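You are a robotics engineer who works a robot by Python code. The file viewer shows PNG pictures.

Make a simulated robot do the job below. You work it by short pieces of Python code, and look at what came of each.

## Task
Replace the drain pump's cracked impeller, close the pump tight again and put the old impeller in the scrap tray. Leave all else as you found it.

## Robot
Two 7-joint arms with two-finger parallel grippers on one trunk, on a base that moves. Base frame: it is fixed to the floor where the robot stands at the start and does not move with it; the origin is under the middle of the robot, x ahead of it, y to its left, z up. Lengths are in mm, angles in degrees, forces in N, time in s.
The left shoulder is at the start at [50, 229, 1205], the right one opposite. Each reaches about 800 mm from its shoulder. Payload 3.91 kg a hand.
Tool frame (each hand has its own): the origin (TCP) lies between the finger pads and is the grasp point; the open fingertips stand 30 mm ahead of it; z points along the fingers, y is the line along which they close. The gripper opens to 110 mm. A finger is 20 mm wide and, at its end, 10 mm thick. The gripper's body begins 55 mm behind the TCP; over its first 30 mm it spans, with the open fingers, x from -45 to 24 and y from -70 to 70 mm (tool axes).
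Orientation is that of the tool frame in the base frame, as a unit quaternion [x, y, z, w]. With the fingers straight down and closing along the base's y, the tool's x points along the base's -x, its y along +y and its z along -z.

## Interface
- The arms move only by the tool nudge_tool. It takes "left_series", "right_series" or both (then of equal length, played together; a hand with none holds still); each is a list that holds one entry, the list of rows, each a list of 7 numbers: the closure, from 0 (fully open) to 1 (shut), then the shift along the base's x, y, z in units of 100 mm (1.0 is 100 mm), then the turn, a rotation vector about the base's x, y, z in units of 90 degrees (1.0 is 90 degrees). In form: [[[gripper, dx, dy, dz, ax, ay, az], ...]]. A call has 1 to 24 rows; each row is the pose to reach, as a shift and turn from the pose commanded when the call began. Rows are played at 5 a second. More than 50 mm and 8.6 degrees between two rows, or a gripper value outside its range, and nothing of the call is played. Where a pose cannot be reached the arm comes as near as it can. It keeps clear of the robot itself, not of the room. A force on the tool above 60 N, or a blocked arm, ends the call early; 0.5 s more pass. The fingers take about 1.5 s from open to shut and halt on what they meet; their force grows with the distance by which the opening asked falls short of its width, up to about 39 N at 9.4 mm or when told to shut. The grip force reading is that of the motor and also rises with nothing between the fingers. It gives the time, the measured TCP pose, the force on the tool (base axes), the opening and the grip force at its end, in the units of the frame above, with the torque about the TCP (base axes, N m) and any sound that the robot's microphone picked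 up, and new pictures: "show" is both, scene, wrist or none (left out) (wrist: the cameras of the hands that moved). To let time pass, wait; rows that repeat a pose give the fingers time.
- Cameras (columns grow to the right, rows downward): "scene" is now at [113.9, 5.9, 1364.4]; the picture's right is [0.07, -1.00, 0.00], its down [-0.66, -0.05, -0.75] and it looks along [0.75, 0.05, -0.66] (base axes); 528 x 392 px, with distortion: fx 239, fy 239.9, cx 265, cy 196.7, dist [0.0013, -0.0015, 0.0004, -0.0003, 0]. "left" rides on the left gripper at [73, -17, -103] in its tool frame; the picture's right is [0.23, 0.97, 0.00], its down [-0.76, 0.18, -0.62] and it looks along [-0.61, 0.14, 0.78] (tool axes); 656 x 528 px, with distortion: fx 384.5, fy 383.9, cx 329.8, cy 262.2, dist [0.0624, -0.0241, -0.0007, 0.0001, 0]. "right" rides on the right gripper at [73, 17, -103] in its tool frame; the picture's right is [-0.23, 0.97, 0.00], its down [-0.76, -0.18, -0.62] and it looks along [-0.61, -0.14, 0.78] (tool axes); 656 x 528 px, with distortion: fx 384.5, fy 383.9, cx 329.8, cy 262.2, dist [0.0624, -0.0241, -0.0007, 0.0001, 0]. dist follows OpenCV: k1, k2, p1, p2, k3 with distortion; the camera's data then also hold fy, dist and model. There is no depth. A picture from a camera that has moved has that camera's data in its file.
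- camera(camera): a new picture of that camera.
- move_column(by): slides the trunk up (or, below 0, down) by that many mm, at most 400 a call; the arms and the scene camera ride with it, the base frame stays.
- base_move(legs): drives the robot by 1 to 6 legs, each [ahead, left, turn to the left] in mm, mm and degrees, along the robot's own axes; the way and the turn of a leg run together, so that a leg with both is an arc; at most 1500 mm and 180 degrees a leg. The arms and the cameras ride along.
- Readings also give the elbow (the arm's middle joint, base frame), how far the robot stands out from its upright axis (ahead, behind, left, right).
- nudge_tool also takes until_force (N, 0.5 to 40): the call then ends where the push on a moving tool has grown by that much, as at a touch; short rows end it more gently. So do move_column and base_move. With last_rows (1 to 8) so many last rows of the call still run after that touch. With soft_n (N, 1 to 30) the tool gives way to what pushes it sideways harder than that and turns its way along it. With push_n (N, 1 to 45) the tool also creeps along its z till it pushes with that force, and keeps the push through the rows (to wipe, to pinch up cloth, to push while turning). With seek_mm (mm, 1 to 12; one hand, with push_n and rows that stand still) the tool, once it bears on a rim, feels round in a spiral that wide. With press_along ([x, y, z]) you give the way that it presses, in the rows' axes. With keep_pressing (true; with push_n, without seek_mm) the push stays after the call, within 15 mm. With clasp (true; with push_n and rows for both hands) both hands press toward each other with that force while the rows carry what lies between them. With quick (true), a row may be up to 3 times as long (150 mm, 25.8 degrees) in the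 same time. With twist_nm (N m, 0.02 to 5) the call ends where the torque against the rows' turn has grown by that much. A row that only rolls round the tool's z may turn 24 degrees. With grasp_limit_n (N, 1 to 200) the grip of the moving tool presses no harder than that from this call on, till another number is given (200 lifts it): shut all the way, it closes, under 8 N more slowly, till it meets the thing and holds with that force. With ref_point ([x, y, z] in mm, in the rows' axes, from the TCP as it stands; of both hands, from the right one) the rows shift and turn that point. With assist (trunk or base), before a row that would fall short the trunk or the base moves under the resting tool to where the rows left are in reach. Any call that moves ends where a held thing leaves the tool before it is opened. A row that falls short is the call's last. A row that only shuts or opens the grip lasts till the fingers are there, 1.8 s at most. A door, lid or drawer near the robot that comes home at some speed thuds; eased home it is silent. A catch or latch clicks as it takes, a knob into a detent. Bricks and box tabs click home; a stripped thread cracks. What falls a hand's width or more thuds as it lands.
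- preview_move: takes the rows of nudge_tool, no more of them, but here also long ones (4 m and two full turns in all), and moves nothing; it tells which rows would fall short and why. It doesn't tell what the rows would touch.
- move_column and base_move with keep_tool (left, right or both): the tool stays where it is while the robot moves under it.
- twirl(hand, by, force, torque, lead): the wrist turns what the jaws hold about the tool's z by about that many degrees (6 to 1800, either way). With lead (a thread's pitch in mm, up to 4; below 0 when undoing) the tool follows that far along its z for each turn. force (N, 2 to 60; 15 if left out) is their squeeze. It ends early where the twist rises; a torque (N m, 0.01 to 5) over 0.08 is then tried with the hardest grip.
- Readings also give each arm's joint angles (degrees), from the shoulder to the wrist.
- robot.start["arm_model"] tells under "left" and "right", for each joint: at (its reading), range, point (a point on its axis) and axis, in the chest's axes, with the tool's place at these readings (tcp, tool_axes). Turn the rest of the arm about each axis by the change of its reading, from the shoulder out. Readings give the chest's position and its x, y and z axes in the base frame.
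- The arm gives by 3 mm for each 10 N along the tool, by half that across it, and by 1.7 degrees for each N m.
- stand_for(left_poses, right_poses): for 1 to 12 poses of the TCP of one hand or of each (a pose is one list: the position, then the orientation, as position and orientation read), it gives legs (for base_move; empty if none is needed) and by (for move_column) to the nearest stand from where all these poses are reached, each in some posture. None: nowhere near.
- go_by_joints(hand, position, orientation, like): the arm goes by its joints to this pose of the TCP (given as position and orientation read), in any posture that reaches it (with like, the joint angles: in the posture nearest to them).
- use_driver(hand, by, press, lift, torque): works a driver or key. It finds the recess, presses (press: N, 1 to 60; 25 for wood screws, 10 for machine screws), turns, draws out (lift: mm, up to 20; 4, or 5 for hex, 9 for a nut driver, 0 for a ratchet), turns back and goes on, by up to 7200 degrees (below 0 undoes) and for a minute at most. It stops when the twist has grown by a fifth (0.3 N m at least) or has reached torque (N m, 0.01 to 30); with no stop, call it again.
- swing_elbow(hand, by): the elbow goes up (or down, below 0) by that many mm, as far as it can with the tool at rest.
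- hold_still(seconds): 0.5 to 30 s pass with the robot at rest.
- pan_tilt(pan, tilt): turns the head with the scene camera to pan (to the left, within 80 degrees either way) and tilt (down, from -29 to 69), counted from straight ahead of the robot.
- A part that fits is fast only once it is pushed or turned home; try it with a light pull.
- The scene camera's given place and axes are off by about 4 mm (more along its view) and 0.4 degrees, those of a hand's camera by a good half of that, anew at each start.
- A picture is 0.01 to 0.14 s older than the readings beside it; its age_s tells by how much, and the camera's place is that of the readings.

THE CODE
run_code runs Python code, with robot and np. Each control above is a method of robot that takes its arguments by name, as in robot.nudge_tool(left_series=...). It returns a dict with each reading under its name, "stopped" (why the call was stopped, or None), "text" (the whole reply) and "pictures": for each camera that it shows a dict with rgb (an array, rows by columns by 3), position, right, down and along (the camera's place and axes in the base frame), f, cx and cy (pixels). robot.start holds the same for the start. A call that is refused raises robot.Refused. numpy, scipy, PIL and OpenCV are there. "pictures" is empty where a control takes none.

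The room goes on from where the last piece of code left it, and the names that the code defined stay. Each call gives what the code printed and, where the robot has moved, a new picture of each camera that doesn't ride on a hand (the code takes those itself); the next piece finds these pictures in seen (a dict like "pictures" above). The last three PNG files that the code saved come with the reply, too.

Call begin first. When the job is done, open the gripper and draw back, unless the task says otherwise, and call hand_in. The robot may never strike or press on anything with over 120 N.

Request:
begin()

```text
The code runs in /workdir/runs/start0.
time: 0.0
left_position: [528.2, 215.0, 1110.7]
left_orientation: [-0.001, 1.0, 0.0, 0.0]
left_wrist_force: [0.2, -1.0, -0.3]
left_ft_torque: [0.0, 0.01, -0.04]
left_opening: 110.1
left_grasp_force: 0.0
left_joint angles: [98.2, 38.2, -85.2, 81.5, -85.0, 100.6, -135.9]
left_elbow: [300.0, 404.3, 1244.6]
right_position: [334.3, -112.2, 1134.5]
right_orientation: [0.002, 1.0, 0.0, 0.001]
right_wrist_force: [-0.1, 0.3, 0.4]
right_ft_torque: [-0.02, 0.0, 0.01]
right_opening: 109.8
right_grasp_force: 0.1
right_joint angles: [89.1, 34.3, -64.3, 122.2, -76.5, 111.6, -89.6]
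right_elbow: [318.9, -388.4, 1209.9]
trunk travel left (down, up): [-425.0, 78.0]
robot x, y, heading: [0.3, 2.4, 0.1]
stands out: [577.0, 295.0, 470.0, 457.0]
chest position: [0.9, 0.3, 1204.1]
chest axes: [[1.0, 0.0, 0.0], [0.0, 1.0, 0.0], [0.0, 0.0, 1.0]]
head pan, tilt: [4.0, 41.6]
at 0 s; pictures: scene
```

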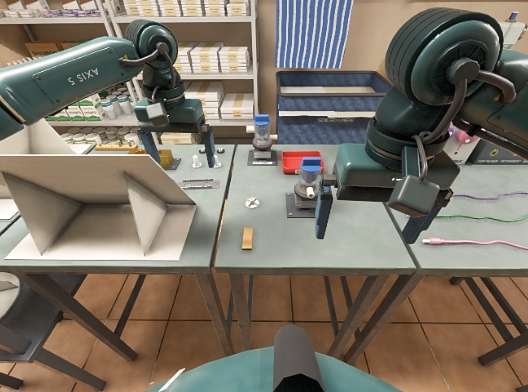

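```python
from PIL import Image
import cv2, json
print(robot.start.keys())
def save(p,name,s=1):
    im=Image.fromarray(p['rgb'])
    if s!=1: im=im.resize((int(im.width*s),int(im.height*s)),Image.LANCZOS)
    im.save(name)
r=robot.camera(camera='scene'); print(r['text']); ps=r['pictures']['scene']; save(ps,'scene.png',3)
print({k:v for k,v in ps.items() if k!='rgb'})
r=robot.camera(camera='left'); pl=r['pictures']['left']; save(pl,'left.png',2)
r=robot.camera(camera='right'); pr=r['pictures']['right']; save(pr,'right.png',2)
print({k:v for k,v in pr.items() if k!='rgb'})
print(robot.start['arm_model'])
```

```text
dict_keys(['stopped', 'text', 'time', 'left_position', 'left_orientation', 'left_wrist_force', 'left_ft_torque', 'left_opening', 'left_grasp_force', 'left_joint angles', 'left_elbow', 'right_position', 'right_orientation', 'right_wrist_force', 'right_ft_torque', 'right_opening', 'right_grasp_force', 'right_joint angles', 'right_elbow', 'trunk travel left (down, up)', 'robot x, y, heading', 'stands out', 'chest position', 'chest axes', 'head pan, tilt', 'pictures', 'arm_model'])
taken
{'position': array([ 113.9,    5.9, 1364.4]), 'right': array([ 0.0696, -0.9976,  0.    ]), 'down': array([-0.6628, -0.0462, -0.7474]), 'along': array([ 0.7455,  0.052 , -0.6644]), 'f': 239.0, 'cx': 265.0, 'cy': 196.7, 'fy': 239.9, 'dist': array([ 0.0013, -0.0015,  0.0004, -0.0003,  0.    ]), 'model': 'radial', 'age_s': 0.077}
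{'position': array([ 258.5,  -92.1, 1236.4]), 'right': array([0.2292, 0.9733, 0.0012]), 'down': array([ 0.7611, -0.18  ,  0.6231]), 'along': array([ 0.6068, -0.1419, -0.7822]), 'f': 384.5, 'cx': 329.8, 'cy': 262.2, 'fy': 383.9, 'dist': array([ 0.0624, -0.0241, -0.0007,  0.0001,  0.    ]), 'model': 'radial', 'age_s': 0.079}
{'left': {'at': [98.2, 38.21, -85.25, 81.51, -85.0, 100.63, -135.87], 'range': [[-66.0, 170.0], [-23.0, 147.0], [-147.0, 147.0], [2.0, 144.0], [-164.0, 164.0], [-115.0, 115.0], [-172.0, 172.0]], 'point': [[50.0, 164.6, 0.0], [50.0, 229.0, 0.0], [122.3, 286.5, 10.4], [303.1, 405.1, 38.1], [384.5, 354.0, 57.6], [528.7, 214.7, 95.2], [528.7, 214.7, 40.2]], 'axis': [[0.0, -1.0, 0.0], [-0.1426, 0.0, 0.9898], [-0.7778, -0.6185, -0.112], [0.1928, -0.0651, -0.9791], [-0.7065, 0.6832, -0.1846], [0.6951, 0.7189, 0.0], [-0.0001, 0.0001, 1.0]], 'slides': [False, False, False, False, False, False, False], 'tcp': [528.7, 214.6, -94.8], 'tool_axes': [[-1.0, -0.0016, -0.0001], [-0.0016, 1.0, -0.0001], [0.0001, -0.0001, -1.0]]}, 'right': {'at': [89.09, 34.32, -64.25, 122.21, -76.55, 111.55, -89.64], 'range': [[-66.0, 170.0], [-23.0, 147.0], [-147.0, 147.0], [2.0, 144.0], [-164.0, 164.0], [-115.0, 115.0], [-172.0, 172.0]], 'point': [[50.0, -164.6, 0.0], [50.0, -229.0, 0.0], [126.8, -281.4, -1.2], [316.3, -388.9, 4.4], [335.3, -301.2, 44.1], [334.3, -111.5, 119.1], [334.3, -111.5, 64.1]], 'axis': [[0.0, -1.0, 0.0], [-0.016, 0.0, -0.9999], [0.8258, -0.5638, -0.0132], [-0.2305, -0.3588, 0.9045], [-0.0048, 0.9299, 0.3677], [-1.0, -0.0053, 0.0002], [-0.0002, 0.0004, -1.0]], 'slides': [False, False, False, False, False, False, False], 'tcp': [334.3, -111.4, -70.9], 'tool_axes': [[-1.0, 0.0009, 0.0002], [0.0009, 1.0, 0.0004], [-0.0002, 0.0004, -1.0]]}}
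at 0 s; pictures: scene.png, left.png, right.png
```

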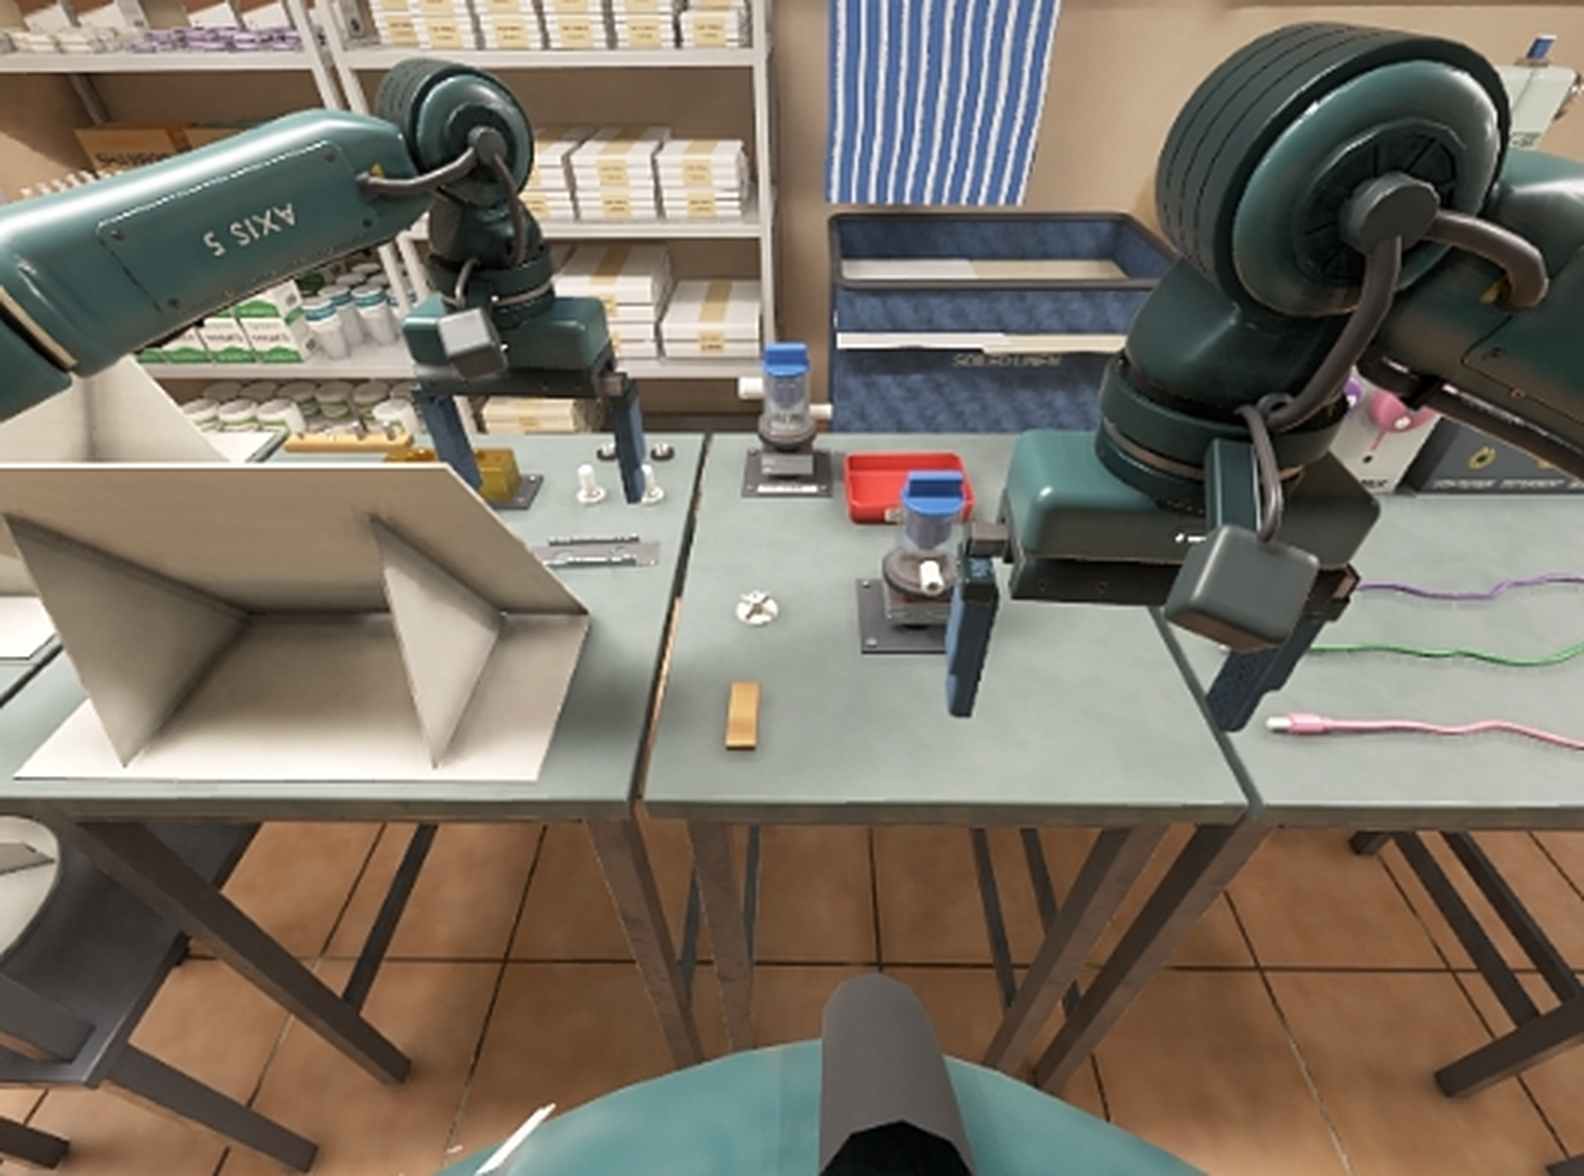

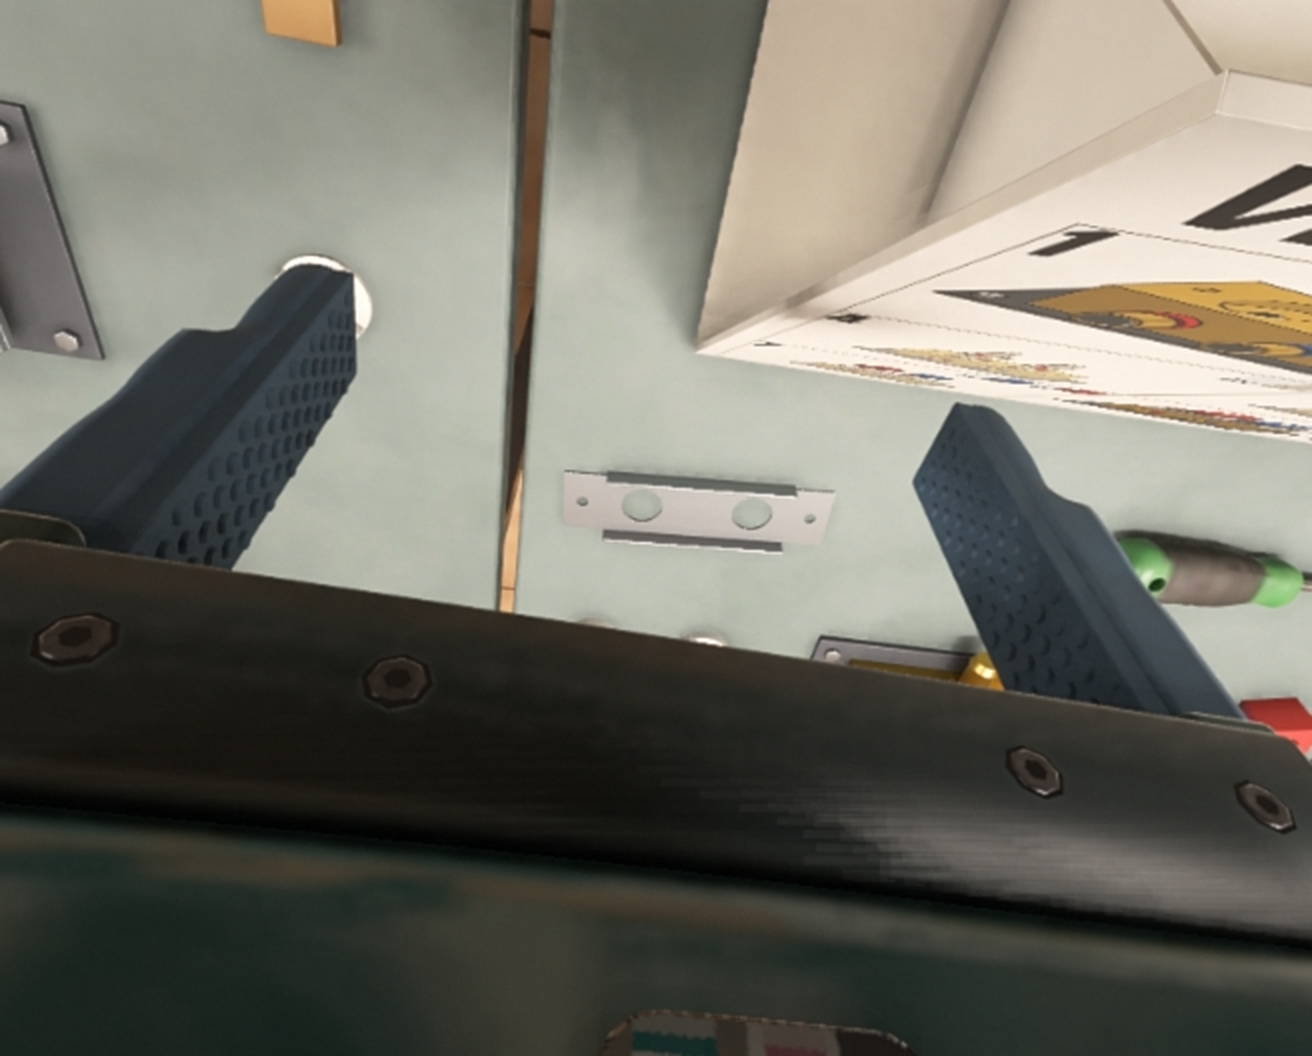

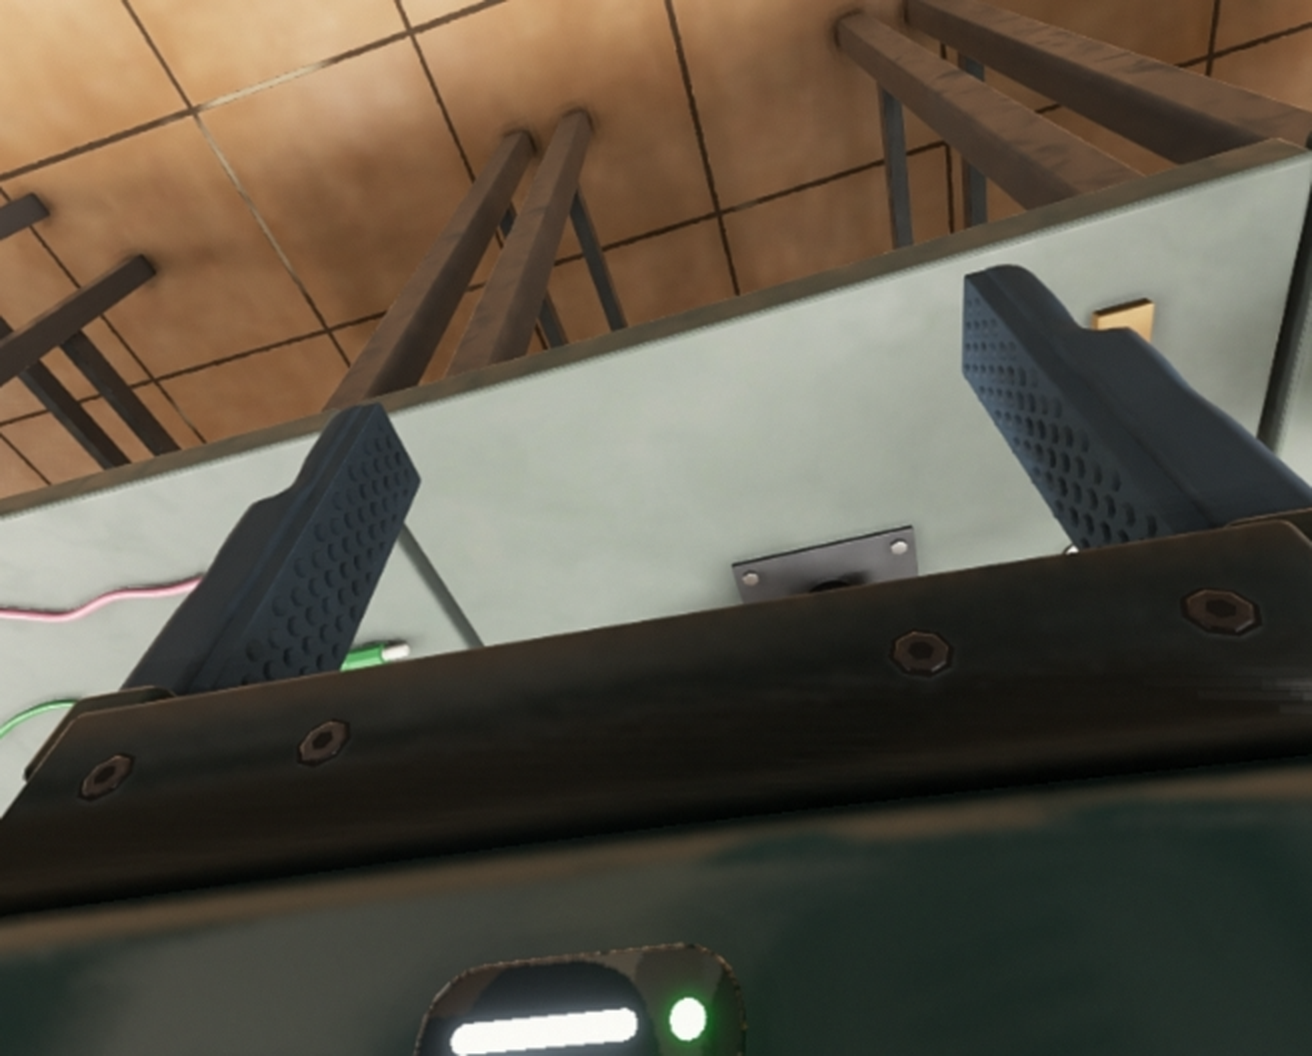

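```python
from scipy.spatial.transform import Rotation as Rot, Slerp
def Kof(p): return np.array([[p['f'],0,p['cx']],[0,p.get('fy',p['f']),p['cy']],[0,0,1.]])
def ray(p,u,v):
    n=cv2.undistortPoints(np.array([[[u,v]]],float),Kof(p),np.array(p['dist'],float))[0,0]
    d=n[0]*np.array(p['right'])+n[1]*np.array(p['down'])+np.array(p['along'])
    return np.array(p['position'],float),d/np.linalg.norm(d)
def onz(p,u,v,z):
    o,d=ray(p,u,v); return o+d*(z-o[2])/d[2]
def proj(p,X):
    X=np.atleast_2d(np.array(X,float))-np.array(p['position'])
    c=np.stack([X@p['right'],X@p['down'],X@p['along']],1)
    uv,_=cv2.projectPoints(c,np.zeros(3),np.zeros(3),Kof(p),np.array(p['dist'],float))
    return uv[:,0]
def tri(obs):
    A=np.zeros((3,3));b=np.zeros(3);rs=[]
    for p,u,v in obs:
        o,d=ray(p,u,v);M=np.eye(3)-np.outer(d,d);A+=M;b+=M@o;rs.append((o,M))
    X=np.linalg.solve(A,b)
    return X,[round(float(np.linalg.norm(M@(X-o))),2) for o,M in rs]
def crop(p,name,u0,v0,u1,v1,s=4,grid=0):
    im=Image.fromarray(p['rgb']).crop((u0,v0,u1,v1)); im=im.resize((im.width*s,im.height*s),Image.BICUBIC); im.save(name)
np.set_printoptions(precision=1,suppress=True)
# plate bolts
print(tri([(ps,870/3,641/3),(pr,899/2,547/2),(pl,3/2,133/2)]))
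print(tri([(ps,727/3,746/3),(pr,1153/2,300/2)]))
crop(ps,'a.png',220,100,360,260,8)
```

```text
(array([580.1, -26.1, 889.2]), [4.92, 4.95, 1.79])
(array([435. ,  79.6, 919. ]), [0.09, 0.09])
at 0 s; pictures: a.png
```

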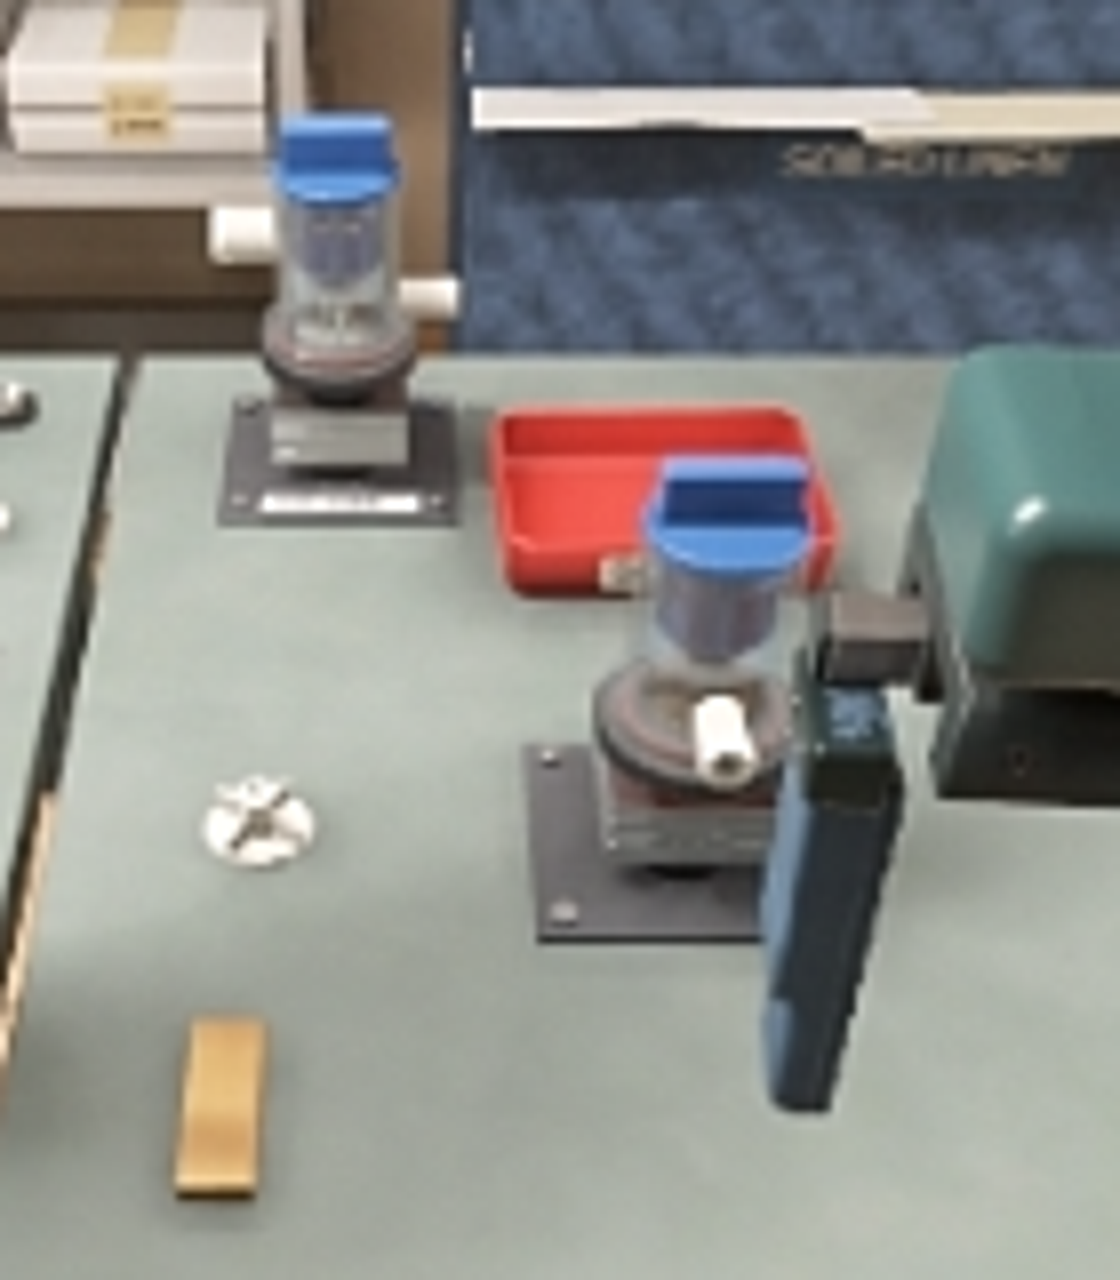

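```python
S=dict(robot.start)
def upd(r):
    for k,v in r.items():
        if k not in('pictures',): S[k]=v
    return r
def pose(h): return np.array(S[h+'_position'],float),Rot.from_quat(S[h+'_orientation'])
GR={'left':0.,'right':0.}
def brief(r,h):
    print(h,'pos',np.array(r[h+'_position']),'q',r[h+'_orientation'],'F',r[h+'_wrist_force'],'T',r[h+'_ft_torque'],'open',r[h+'_opening'],'gf',r[h+'_grasp_force'],'J',r[h+'_joint angles'],'stopped',r['stopped'], 't',r['time'])
    for l in r['text'].split('\n'):
        k=l.split(':')[0]
        if k not in robot.start and l.strip(): print('   >',l)
def rows_to(h,P,R=None,g=None,step=35,astep=7,nmin=1):
    p0,R0=pose(h)
    if R is None: R=R0
    if g is None: g=GR[h]
    d=np.array(P,float)-p0; rv=(R*R0.inv()).as_rotvec(degrees=True)
    n=int(max(nmin,np.ceil(np.linalg.norm(d)/step),np.ceil(np.linalg.norm(rv)/astep)))
    return [[g]+list(d*i/n/100)+list(rv*i/n/90) for i in range(1,n+1)]
def goto(h,P,R=None,g=None,step=35,astep=7,quiet=False,**kw):
    if g is not None: GR[h]=g
    if R is None: R=pose(h)[1]
    for _ in range(8):
        rows=rows_to(h,P,R,g,step,astep)
        last=len(rows)<=24
        r=upd(robot.nudge_tool(**{h+'_series':[[[float(x) for x in q] for q in rows[:24]]]},**kw))
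        if last or r['stopped']: break
    if not quiet or r['stopped']: brief(r,h)
    return r
def prev(h,P,R=None):
    rows=rows_to(h,P,R)
    if len(rows)>24: rows=[rows[int(i)] for i in np.linspace(0,len(rows)-1,24)]
    r=robot.preview_move(**{h+'_series':[[[float(x) for x in q] for q in rows]]}); print(r['text']); return r
R0=Rot.from_quat([0,1,0,0])
def ori(yaw=0,tilt=0,side=0):
    # tilt>0: fingers lean forward (away from camera side); yaw about base z
    return Rot.from_euler('z',yaw,degrees=True)*Rot.from_euler('y',-tilt,degrees=True)*Rot.from_euler('x',side,degrees=True)*R0
CAMP={'left':np.array([73,-17,-103.]),'right':np.array([73,17,-103.])}
def lookpose(h,T,dist,yaw,tilt,off=22):
    R=ori(yaw,tilt); s=-1 if h=='right' else 1
    d=np.array([-np.sin(np.radians(off)),s*0.09,np.cos(np.radians(off))]); d/=np.linalg.norm(d)
    C=np.array(T,float)-R.apply(d)*dist
    return C-R.apply(CAMP[h]),R
PICS={}
def snap(h,name,s=2):
    p=robot.camera(camera=h)['pictures'][h]; PICS[name]=p
    save(p,name+'.png',s); return p
P,R=lookpose('right',[630,-75,970],330,0,30); print(P)
prev('right',P,R)
```

```text
[ 485.7  -62.4 1119.6]
every row is in reach
at 0 s; pictures: scene
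```

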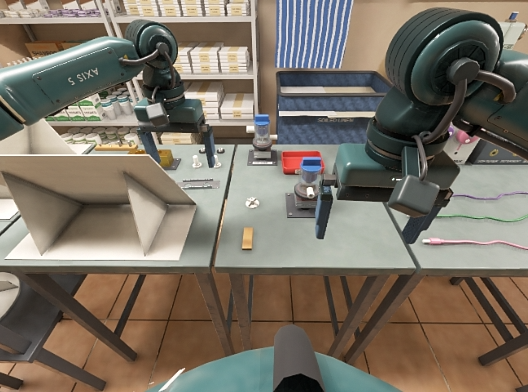

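```python
goto('right',P,R); snap('right','r1')
```

```text
right pos [ 487.1  -61.5 1117.4] q [-0.001, 0.967, -0.001, 0.256] F [-0.1, -0.4, -0.1] T [0.0, -0.03, 0.02] open 109.8 gf 0.2 J [98.6, 27.1, -84.3, 108.2, -109.1, 91.9, -100.4] stopped None t 1.5
   > right joints allow a turn about the tool's z of: [280.0, -70.0]
at 2 s; pictures: scene, r1.png
```

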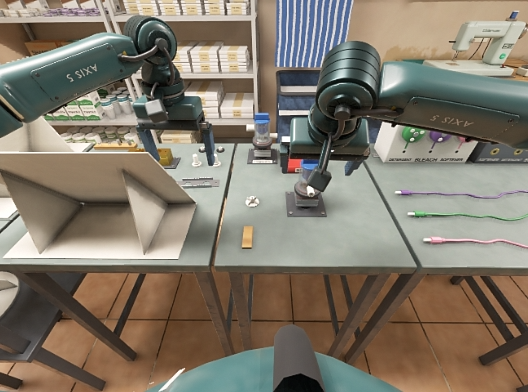

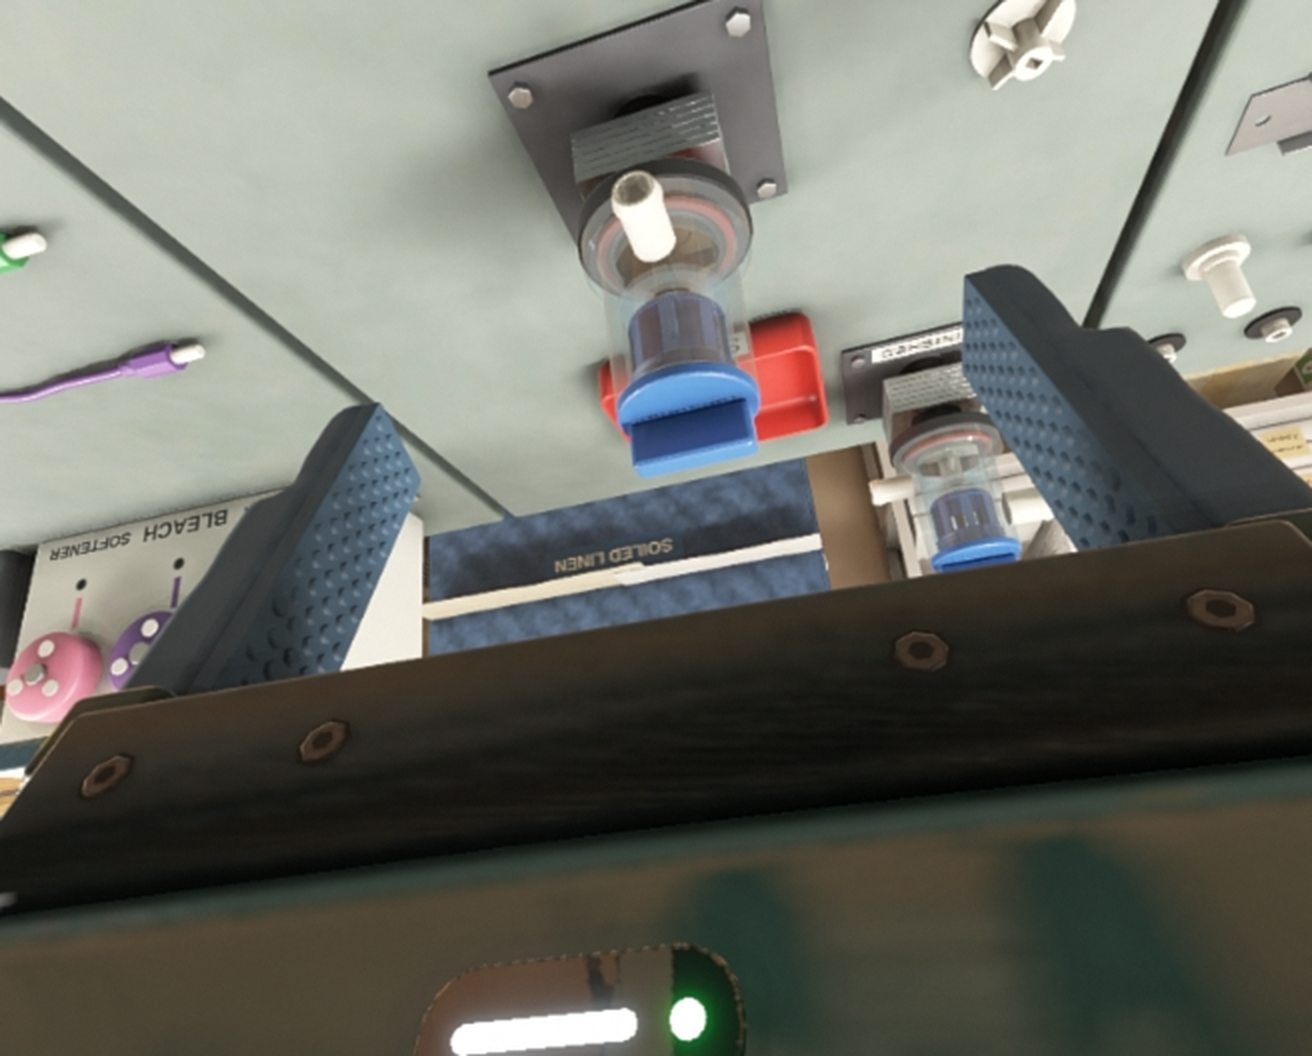

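```python
from PIL import ImageDraw
def crop(p,name,u0,v0,u1,v1,s=None,flip=False,marks=None,tick=None,gamma=1):
    u0,v0,u1,v1=[int(x) for x in (u0,v0,u1,v1)]
    if s is None: s=max(1,int(1100/max(u1-u0,v1-v0)))
    a=p['rgb']
    if gamma!=1: a=(255*(a/255.)**gamma).astype(np.uint8)
    im=Image.fromarray(a).crop((u0,v0,u1,v1)); im=im.resize((im.width*s,im.height*s),Image.BICUBIC)
    W,H=im.size
    def f(u,v):
        x,y=(u-u0+.5)*s,(v-v0+.5)*s
        return (W-x,H-y) if flip else (x,y)
    if flip: im=im.rotate(180)
    d=ImageDraw.Draw(im)
    t=tick or (10 if u1-u0<200 else 20 if u1-u0<400 else 50)
    for u in range((u0//t+1)*t,u1,t):
        x,_=f(u,0); d.line([(x,0),(x,10)],fill='red'); d.text((x+2,10),str(u),fill='red')
    for v in range((v0//t+1)*t,v1,t):
        _,y=f(0,v); d.line([(0,y),(10,y)],fill='red'); d.text((12,y-5),str(v),fill='red')
    if marks is not None:
        for u,v in marks:
            x,y=f(u,v); d.ellipse([x-1.5,y-1.5,x+1.5,y+1.5],fill='lime')
    im.save(name)
p=PICS['r1']; s2=seen['scene']
print('bolt NL',tri([(p,738/2,22/2),(pr,899/2,547/2),(pl,3/2,133/2)]))
print('bolt NR',tri([(p,519/2,96/2),(pr,751/2,579/2)]))
print('bolt FL',tri([(p,767/2,188/2),(pl,67/2,340/2)]))
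print('imp',tri([(p,1035/2,63/2),(ps,220+255/8,100+790/8)]))
print('cap corner',tri([(p,755/2,448/2),(ps,220+665/8,100+468/8)]))
print('cap corner',tri([(p,635/2,470/2),(ps,220+808/8,100+468/8)]))
crop(p,'a.png',230,0,430,250,5,flip=True)
crop(p,'b.png',400,140,540,300,7,flip=True)
```

```text
bolt NL (array([579.2, -22.9, 890.3]), [0.25, 2.65, 2.52])
bolt NR (array([ 587.2, -111.4,  885.6]), [1.26, 1.26])
bolt FL (array([661.3, -18.2, 893.8]), [1.99, 1.99])
imp (array([596.1,  75.9, 926.8]), [1.46, 1.46])
cap corner (array([ 575.4,  -45.4, 1069.9]), [3.13, 3.13])
cap corner (array([ 626.3,  -92.9, 1041.9]), [4.24, 4.24])
at 2 s; pictures: a.png, b.png
```

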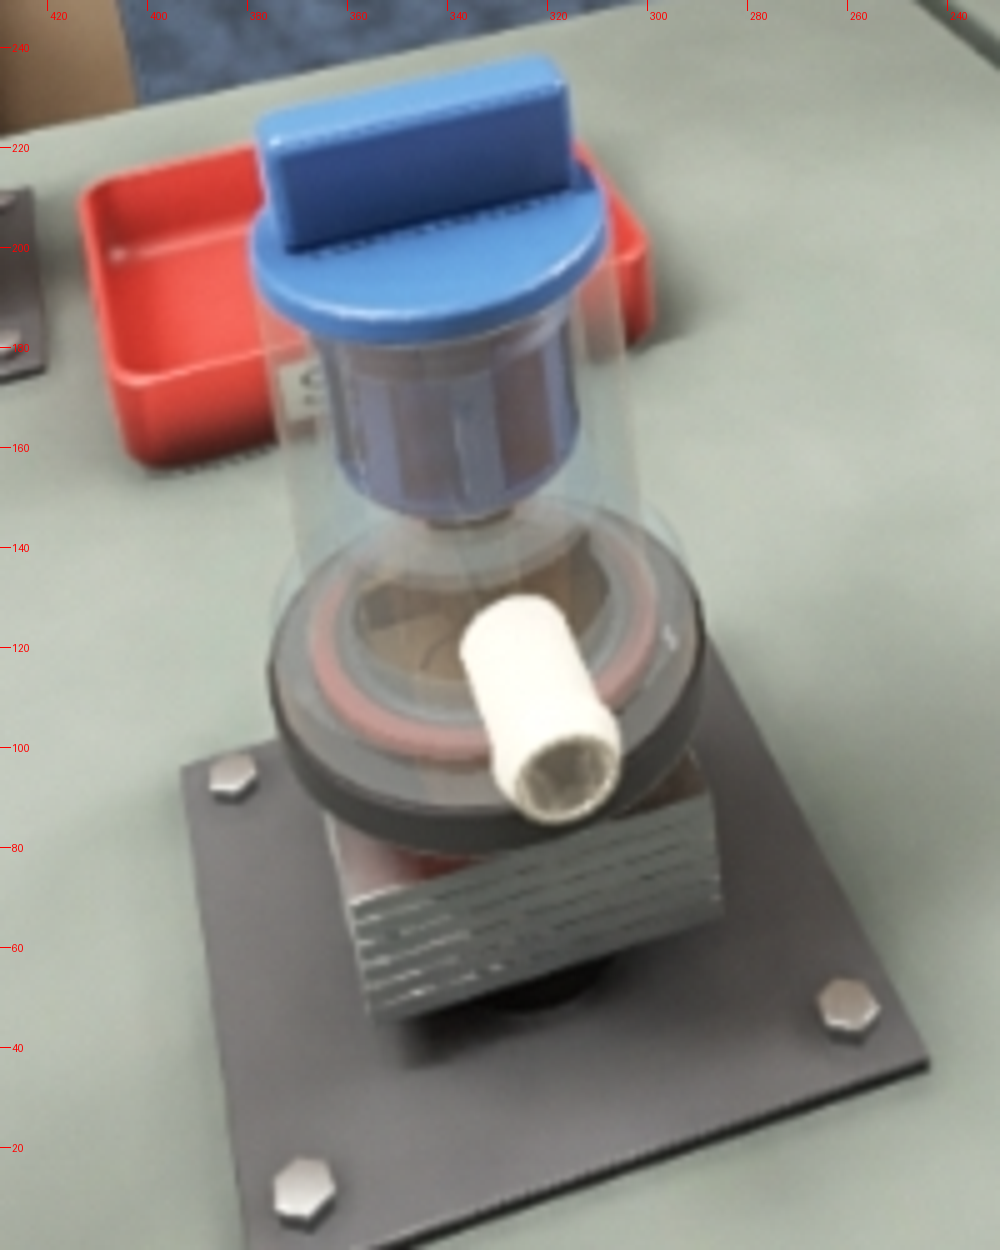

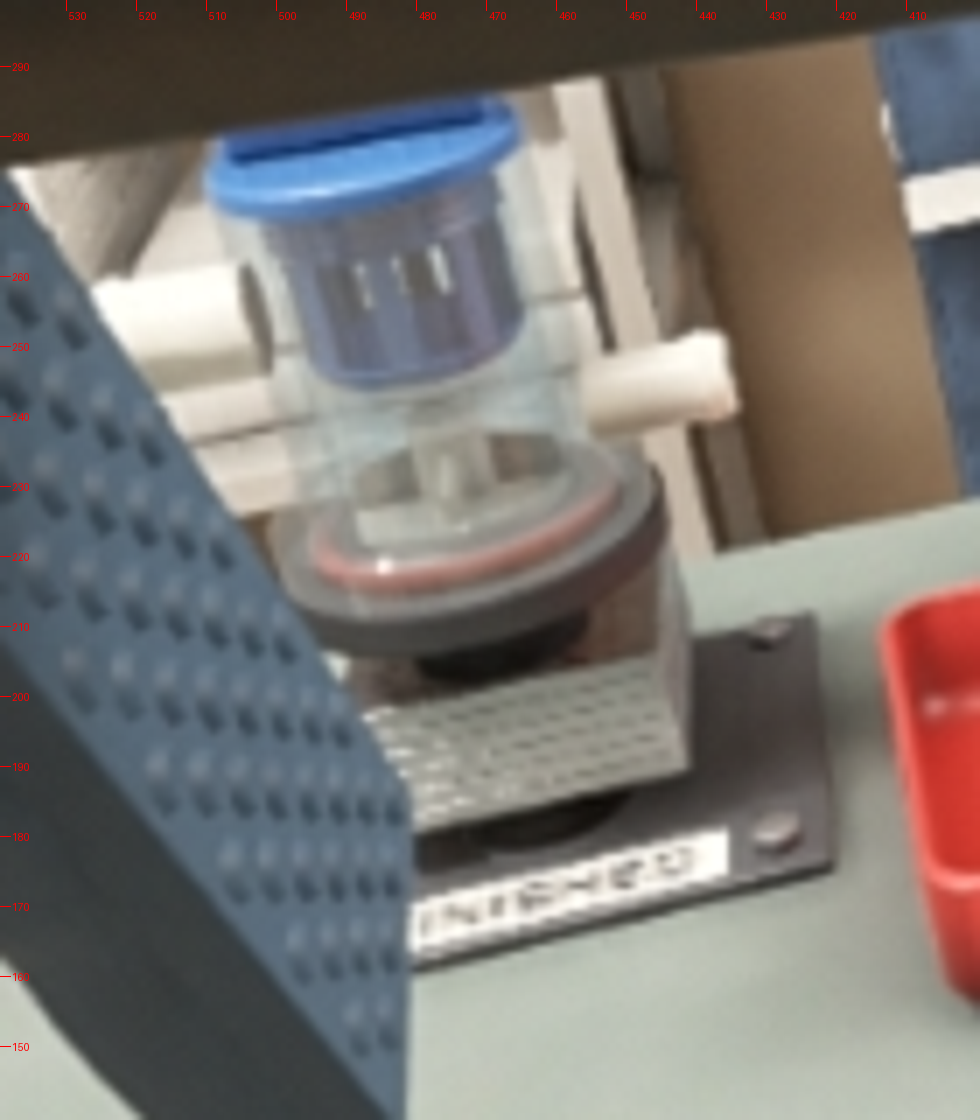

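```python
P,R=lookpose('right',[622,-65,975],235,0,55); print(P); prev('right',P,R)
goto('right',P,R); p=snap('right','r2'); crop(p,'a.png',200,0,470,300,4,flip=True)
```

```text
[ 520.2  -60.9 1028.4]
every row is in reach
right pos [ 519.4  -58.9 1029.5] q [0.0, 0.886, -0.001, 0.463] F [-0.2, -0.1, 0.3] T [0.01, -0.01, 0.01] open 109.8 gf 0.0 J [88.4, 27.5, -100.1, 115.1, -151.7, 83.4, -83.4] stopped None t 2.8
   > right joints allow a turn about the tool's z of: [270.0, -130.0]
at 3 s; pictures: scene, r2.png, a.png
```

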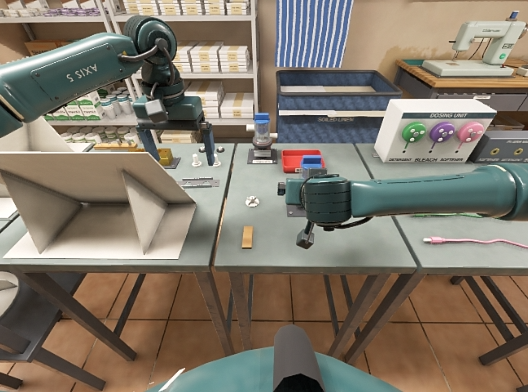

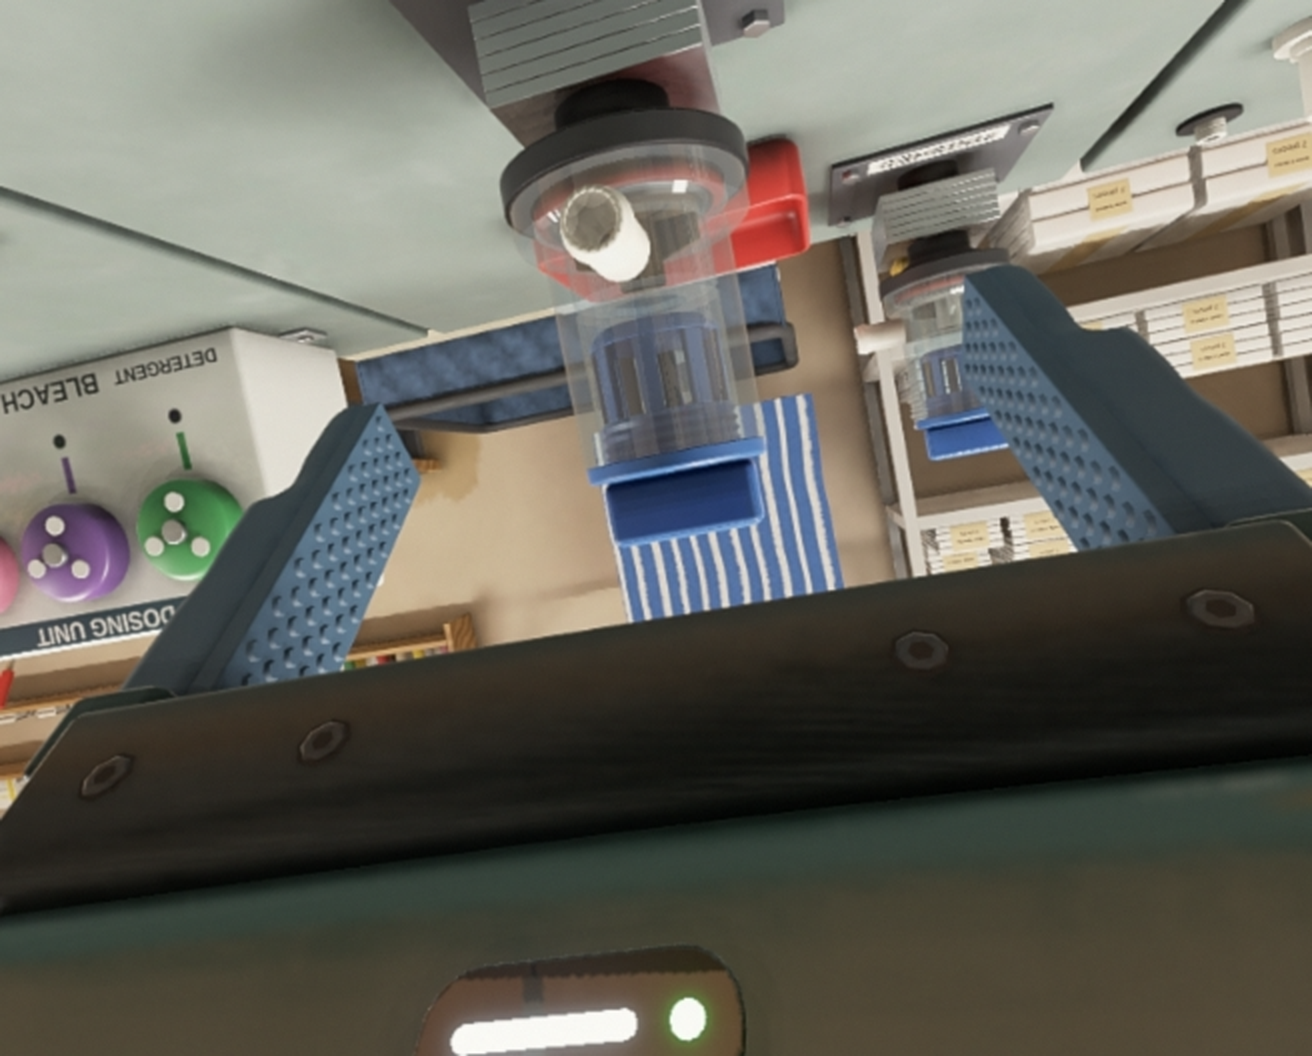

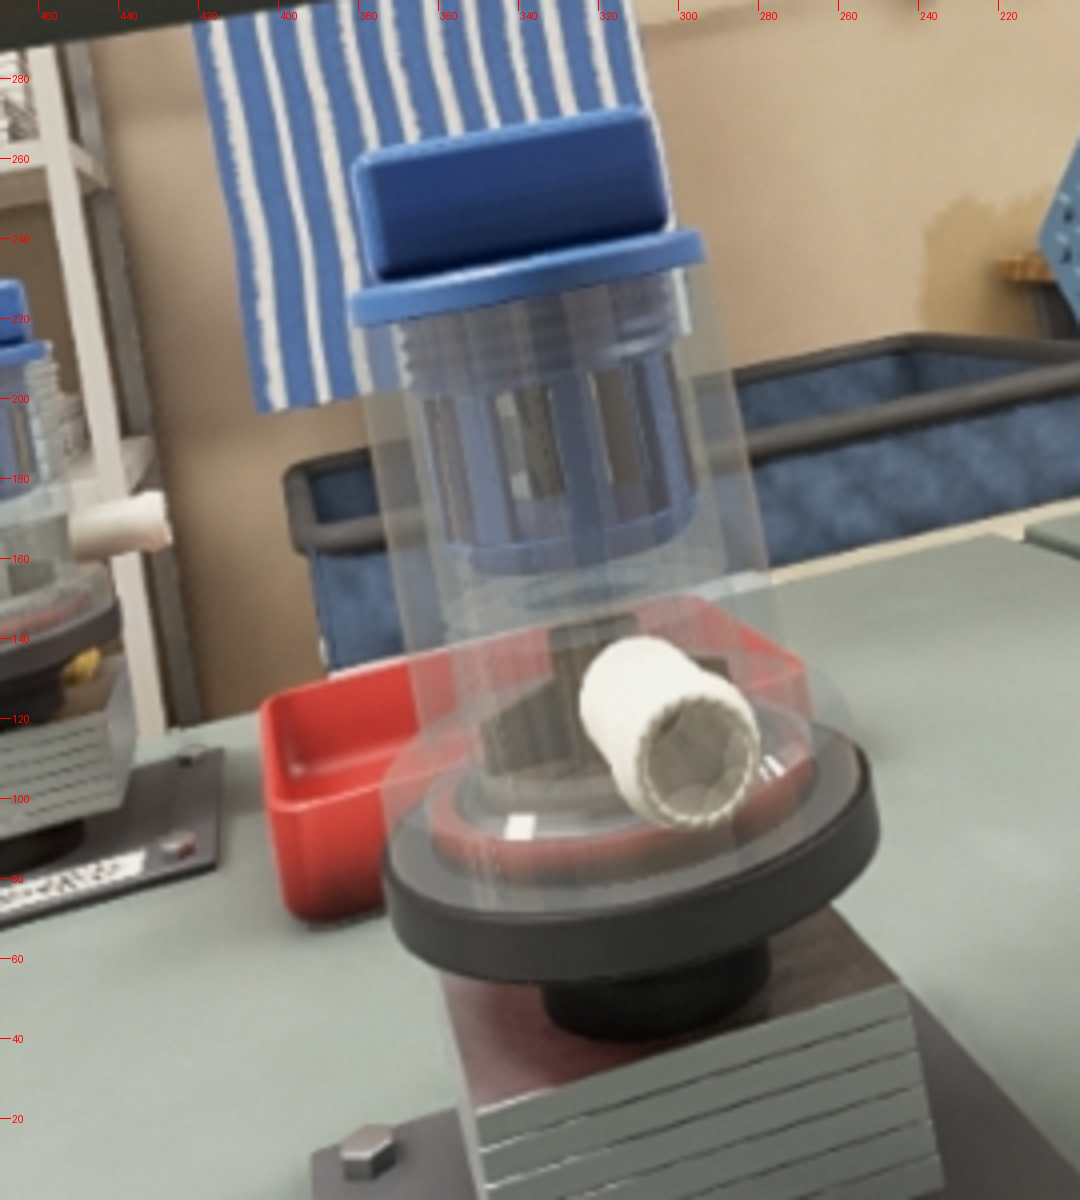

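```python
def vview(p,T,half,name,N=1000,up=(0,0,1),marks=None,gamma=1,grid=True):
    o=np.array(p['position'],float); a=np.array(T,float)-o; D=np.linalg.norm(a); a/=D
    rt=np.cross(a,up); rt/=np.linalg.norm(rt); dn=np.cross(a,rt)
    f=N/2/(half/D)
    uu,vv=np.meshgrid(np.arange(N),np.arange(N))
    d=((uu-N/2)/f)[...,None]*rt+((vv-N/2)/f)[...,None]*dn+a
    x=d@p['right'];y=d@p['down'];z=d@p['along'];x=x/z;y=y/z
    k1,k2,p1,p2,k3=p['dist'];r2=x*x+y*y;k=1+k1*r2+k2*r2*r2
    xd=x*k+2*p1*x*y+p2*(r2+2*x*x);yd=y*k+p1*(r2+2*y*y)+2*p2*x*y
    src=p['rgb']
    if gamma!=1: src=(255*(src/255.)**gamma).astype(np.uint8)
    im=cv2.remap(src,(xd*p['f']+p['cx']).astype(np.float32),(yd*p['fy']+p['cy']).astype(np.float32),cv2.INTER_CUBIC)
    q=dict(rgb=im,position=o,right=rt,down=dn,along=a,f=f,fy=f,cx=N/2,cy=N/2,dist=np.zeros(5))
    I=Image.fromarray(im); dr=ImageDraw.Draw(I)
    if grid:
        for t in range(100,N,100):
            dr.line([(t,0),(t,8)],fill='red');dr.text((t+2,8),str(t),fill='red');dr.line([(0,t),(8,t)],fill='red');dr.text((10,t-5),str(t),fill='red')
    if marks is not None:
        for u,v in proj(q,marks): dr.ellipse([u-1.5,v-1.5,u+1.5,v+1.5],fill='lime')
    if name: I.save(name+'.png'); PICS[name]=q
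    return q
goto('right',[500,-130,1110],ori(20,45),quiet=True)
P,R=lookpose('right',[622,-65,975],235,65,45); print(P); prev('right',P,R)
```

```text
[ 579.9 -145.8 1045.2]
right hand would fall short: row 5, 6, 7 (row 5: joint 7 at its end (1 is at the shoulder); short by 12.0 mm and 5.0 degrees; another posture of the arm reaches the last pose; with assist the robot looks for a place from which the rows are in reach)
at 4 s; pictures: scene
```

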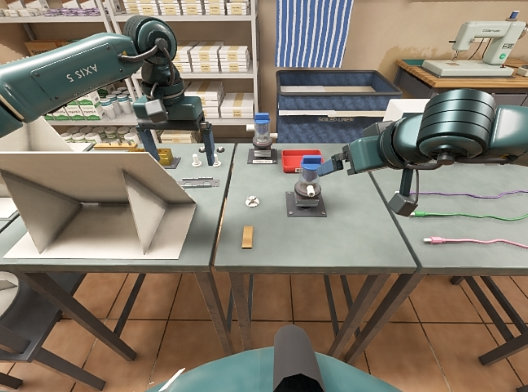

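```python
P,R=lookpose('right',[622,-65,975],225,45,50); print(P); prev('right',P,R)
goto('right',P,R); p=snap('right','r3'); vview(p,[622,-65,975],90,'v3')
```

```text
[ 558.  -124.5 1034. ]
every row is in reach
right pos [ 558.3 -121.5 1033.4] q [-0.348, 0.838, 0.158, 0.39] F [-0.5, 1.3, 0.2] T [-0.01, -0.01, -0.03] open 109.8 gf 0.1 J [90.3, 49.9, -98.3, 104.0, -105.1, 33.4, -163.1] stopped None t 5.5
   > right joints allow a turn about the tool's z of: [360.0, -10.0]
at 5 s; pictures: scene, r3.png, v3.png
```

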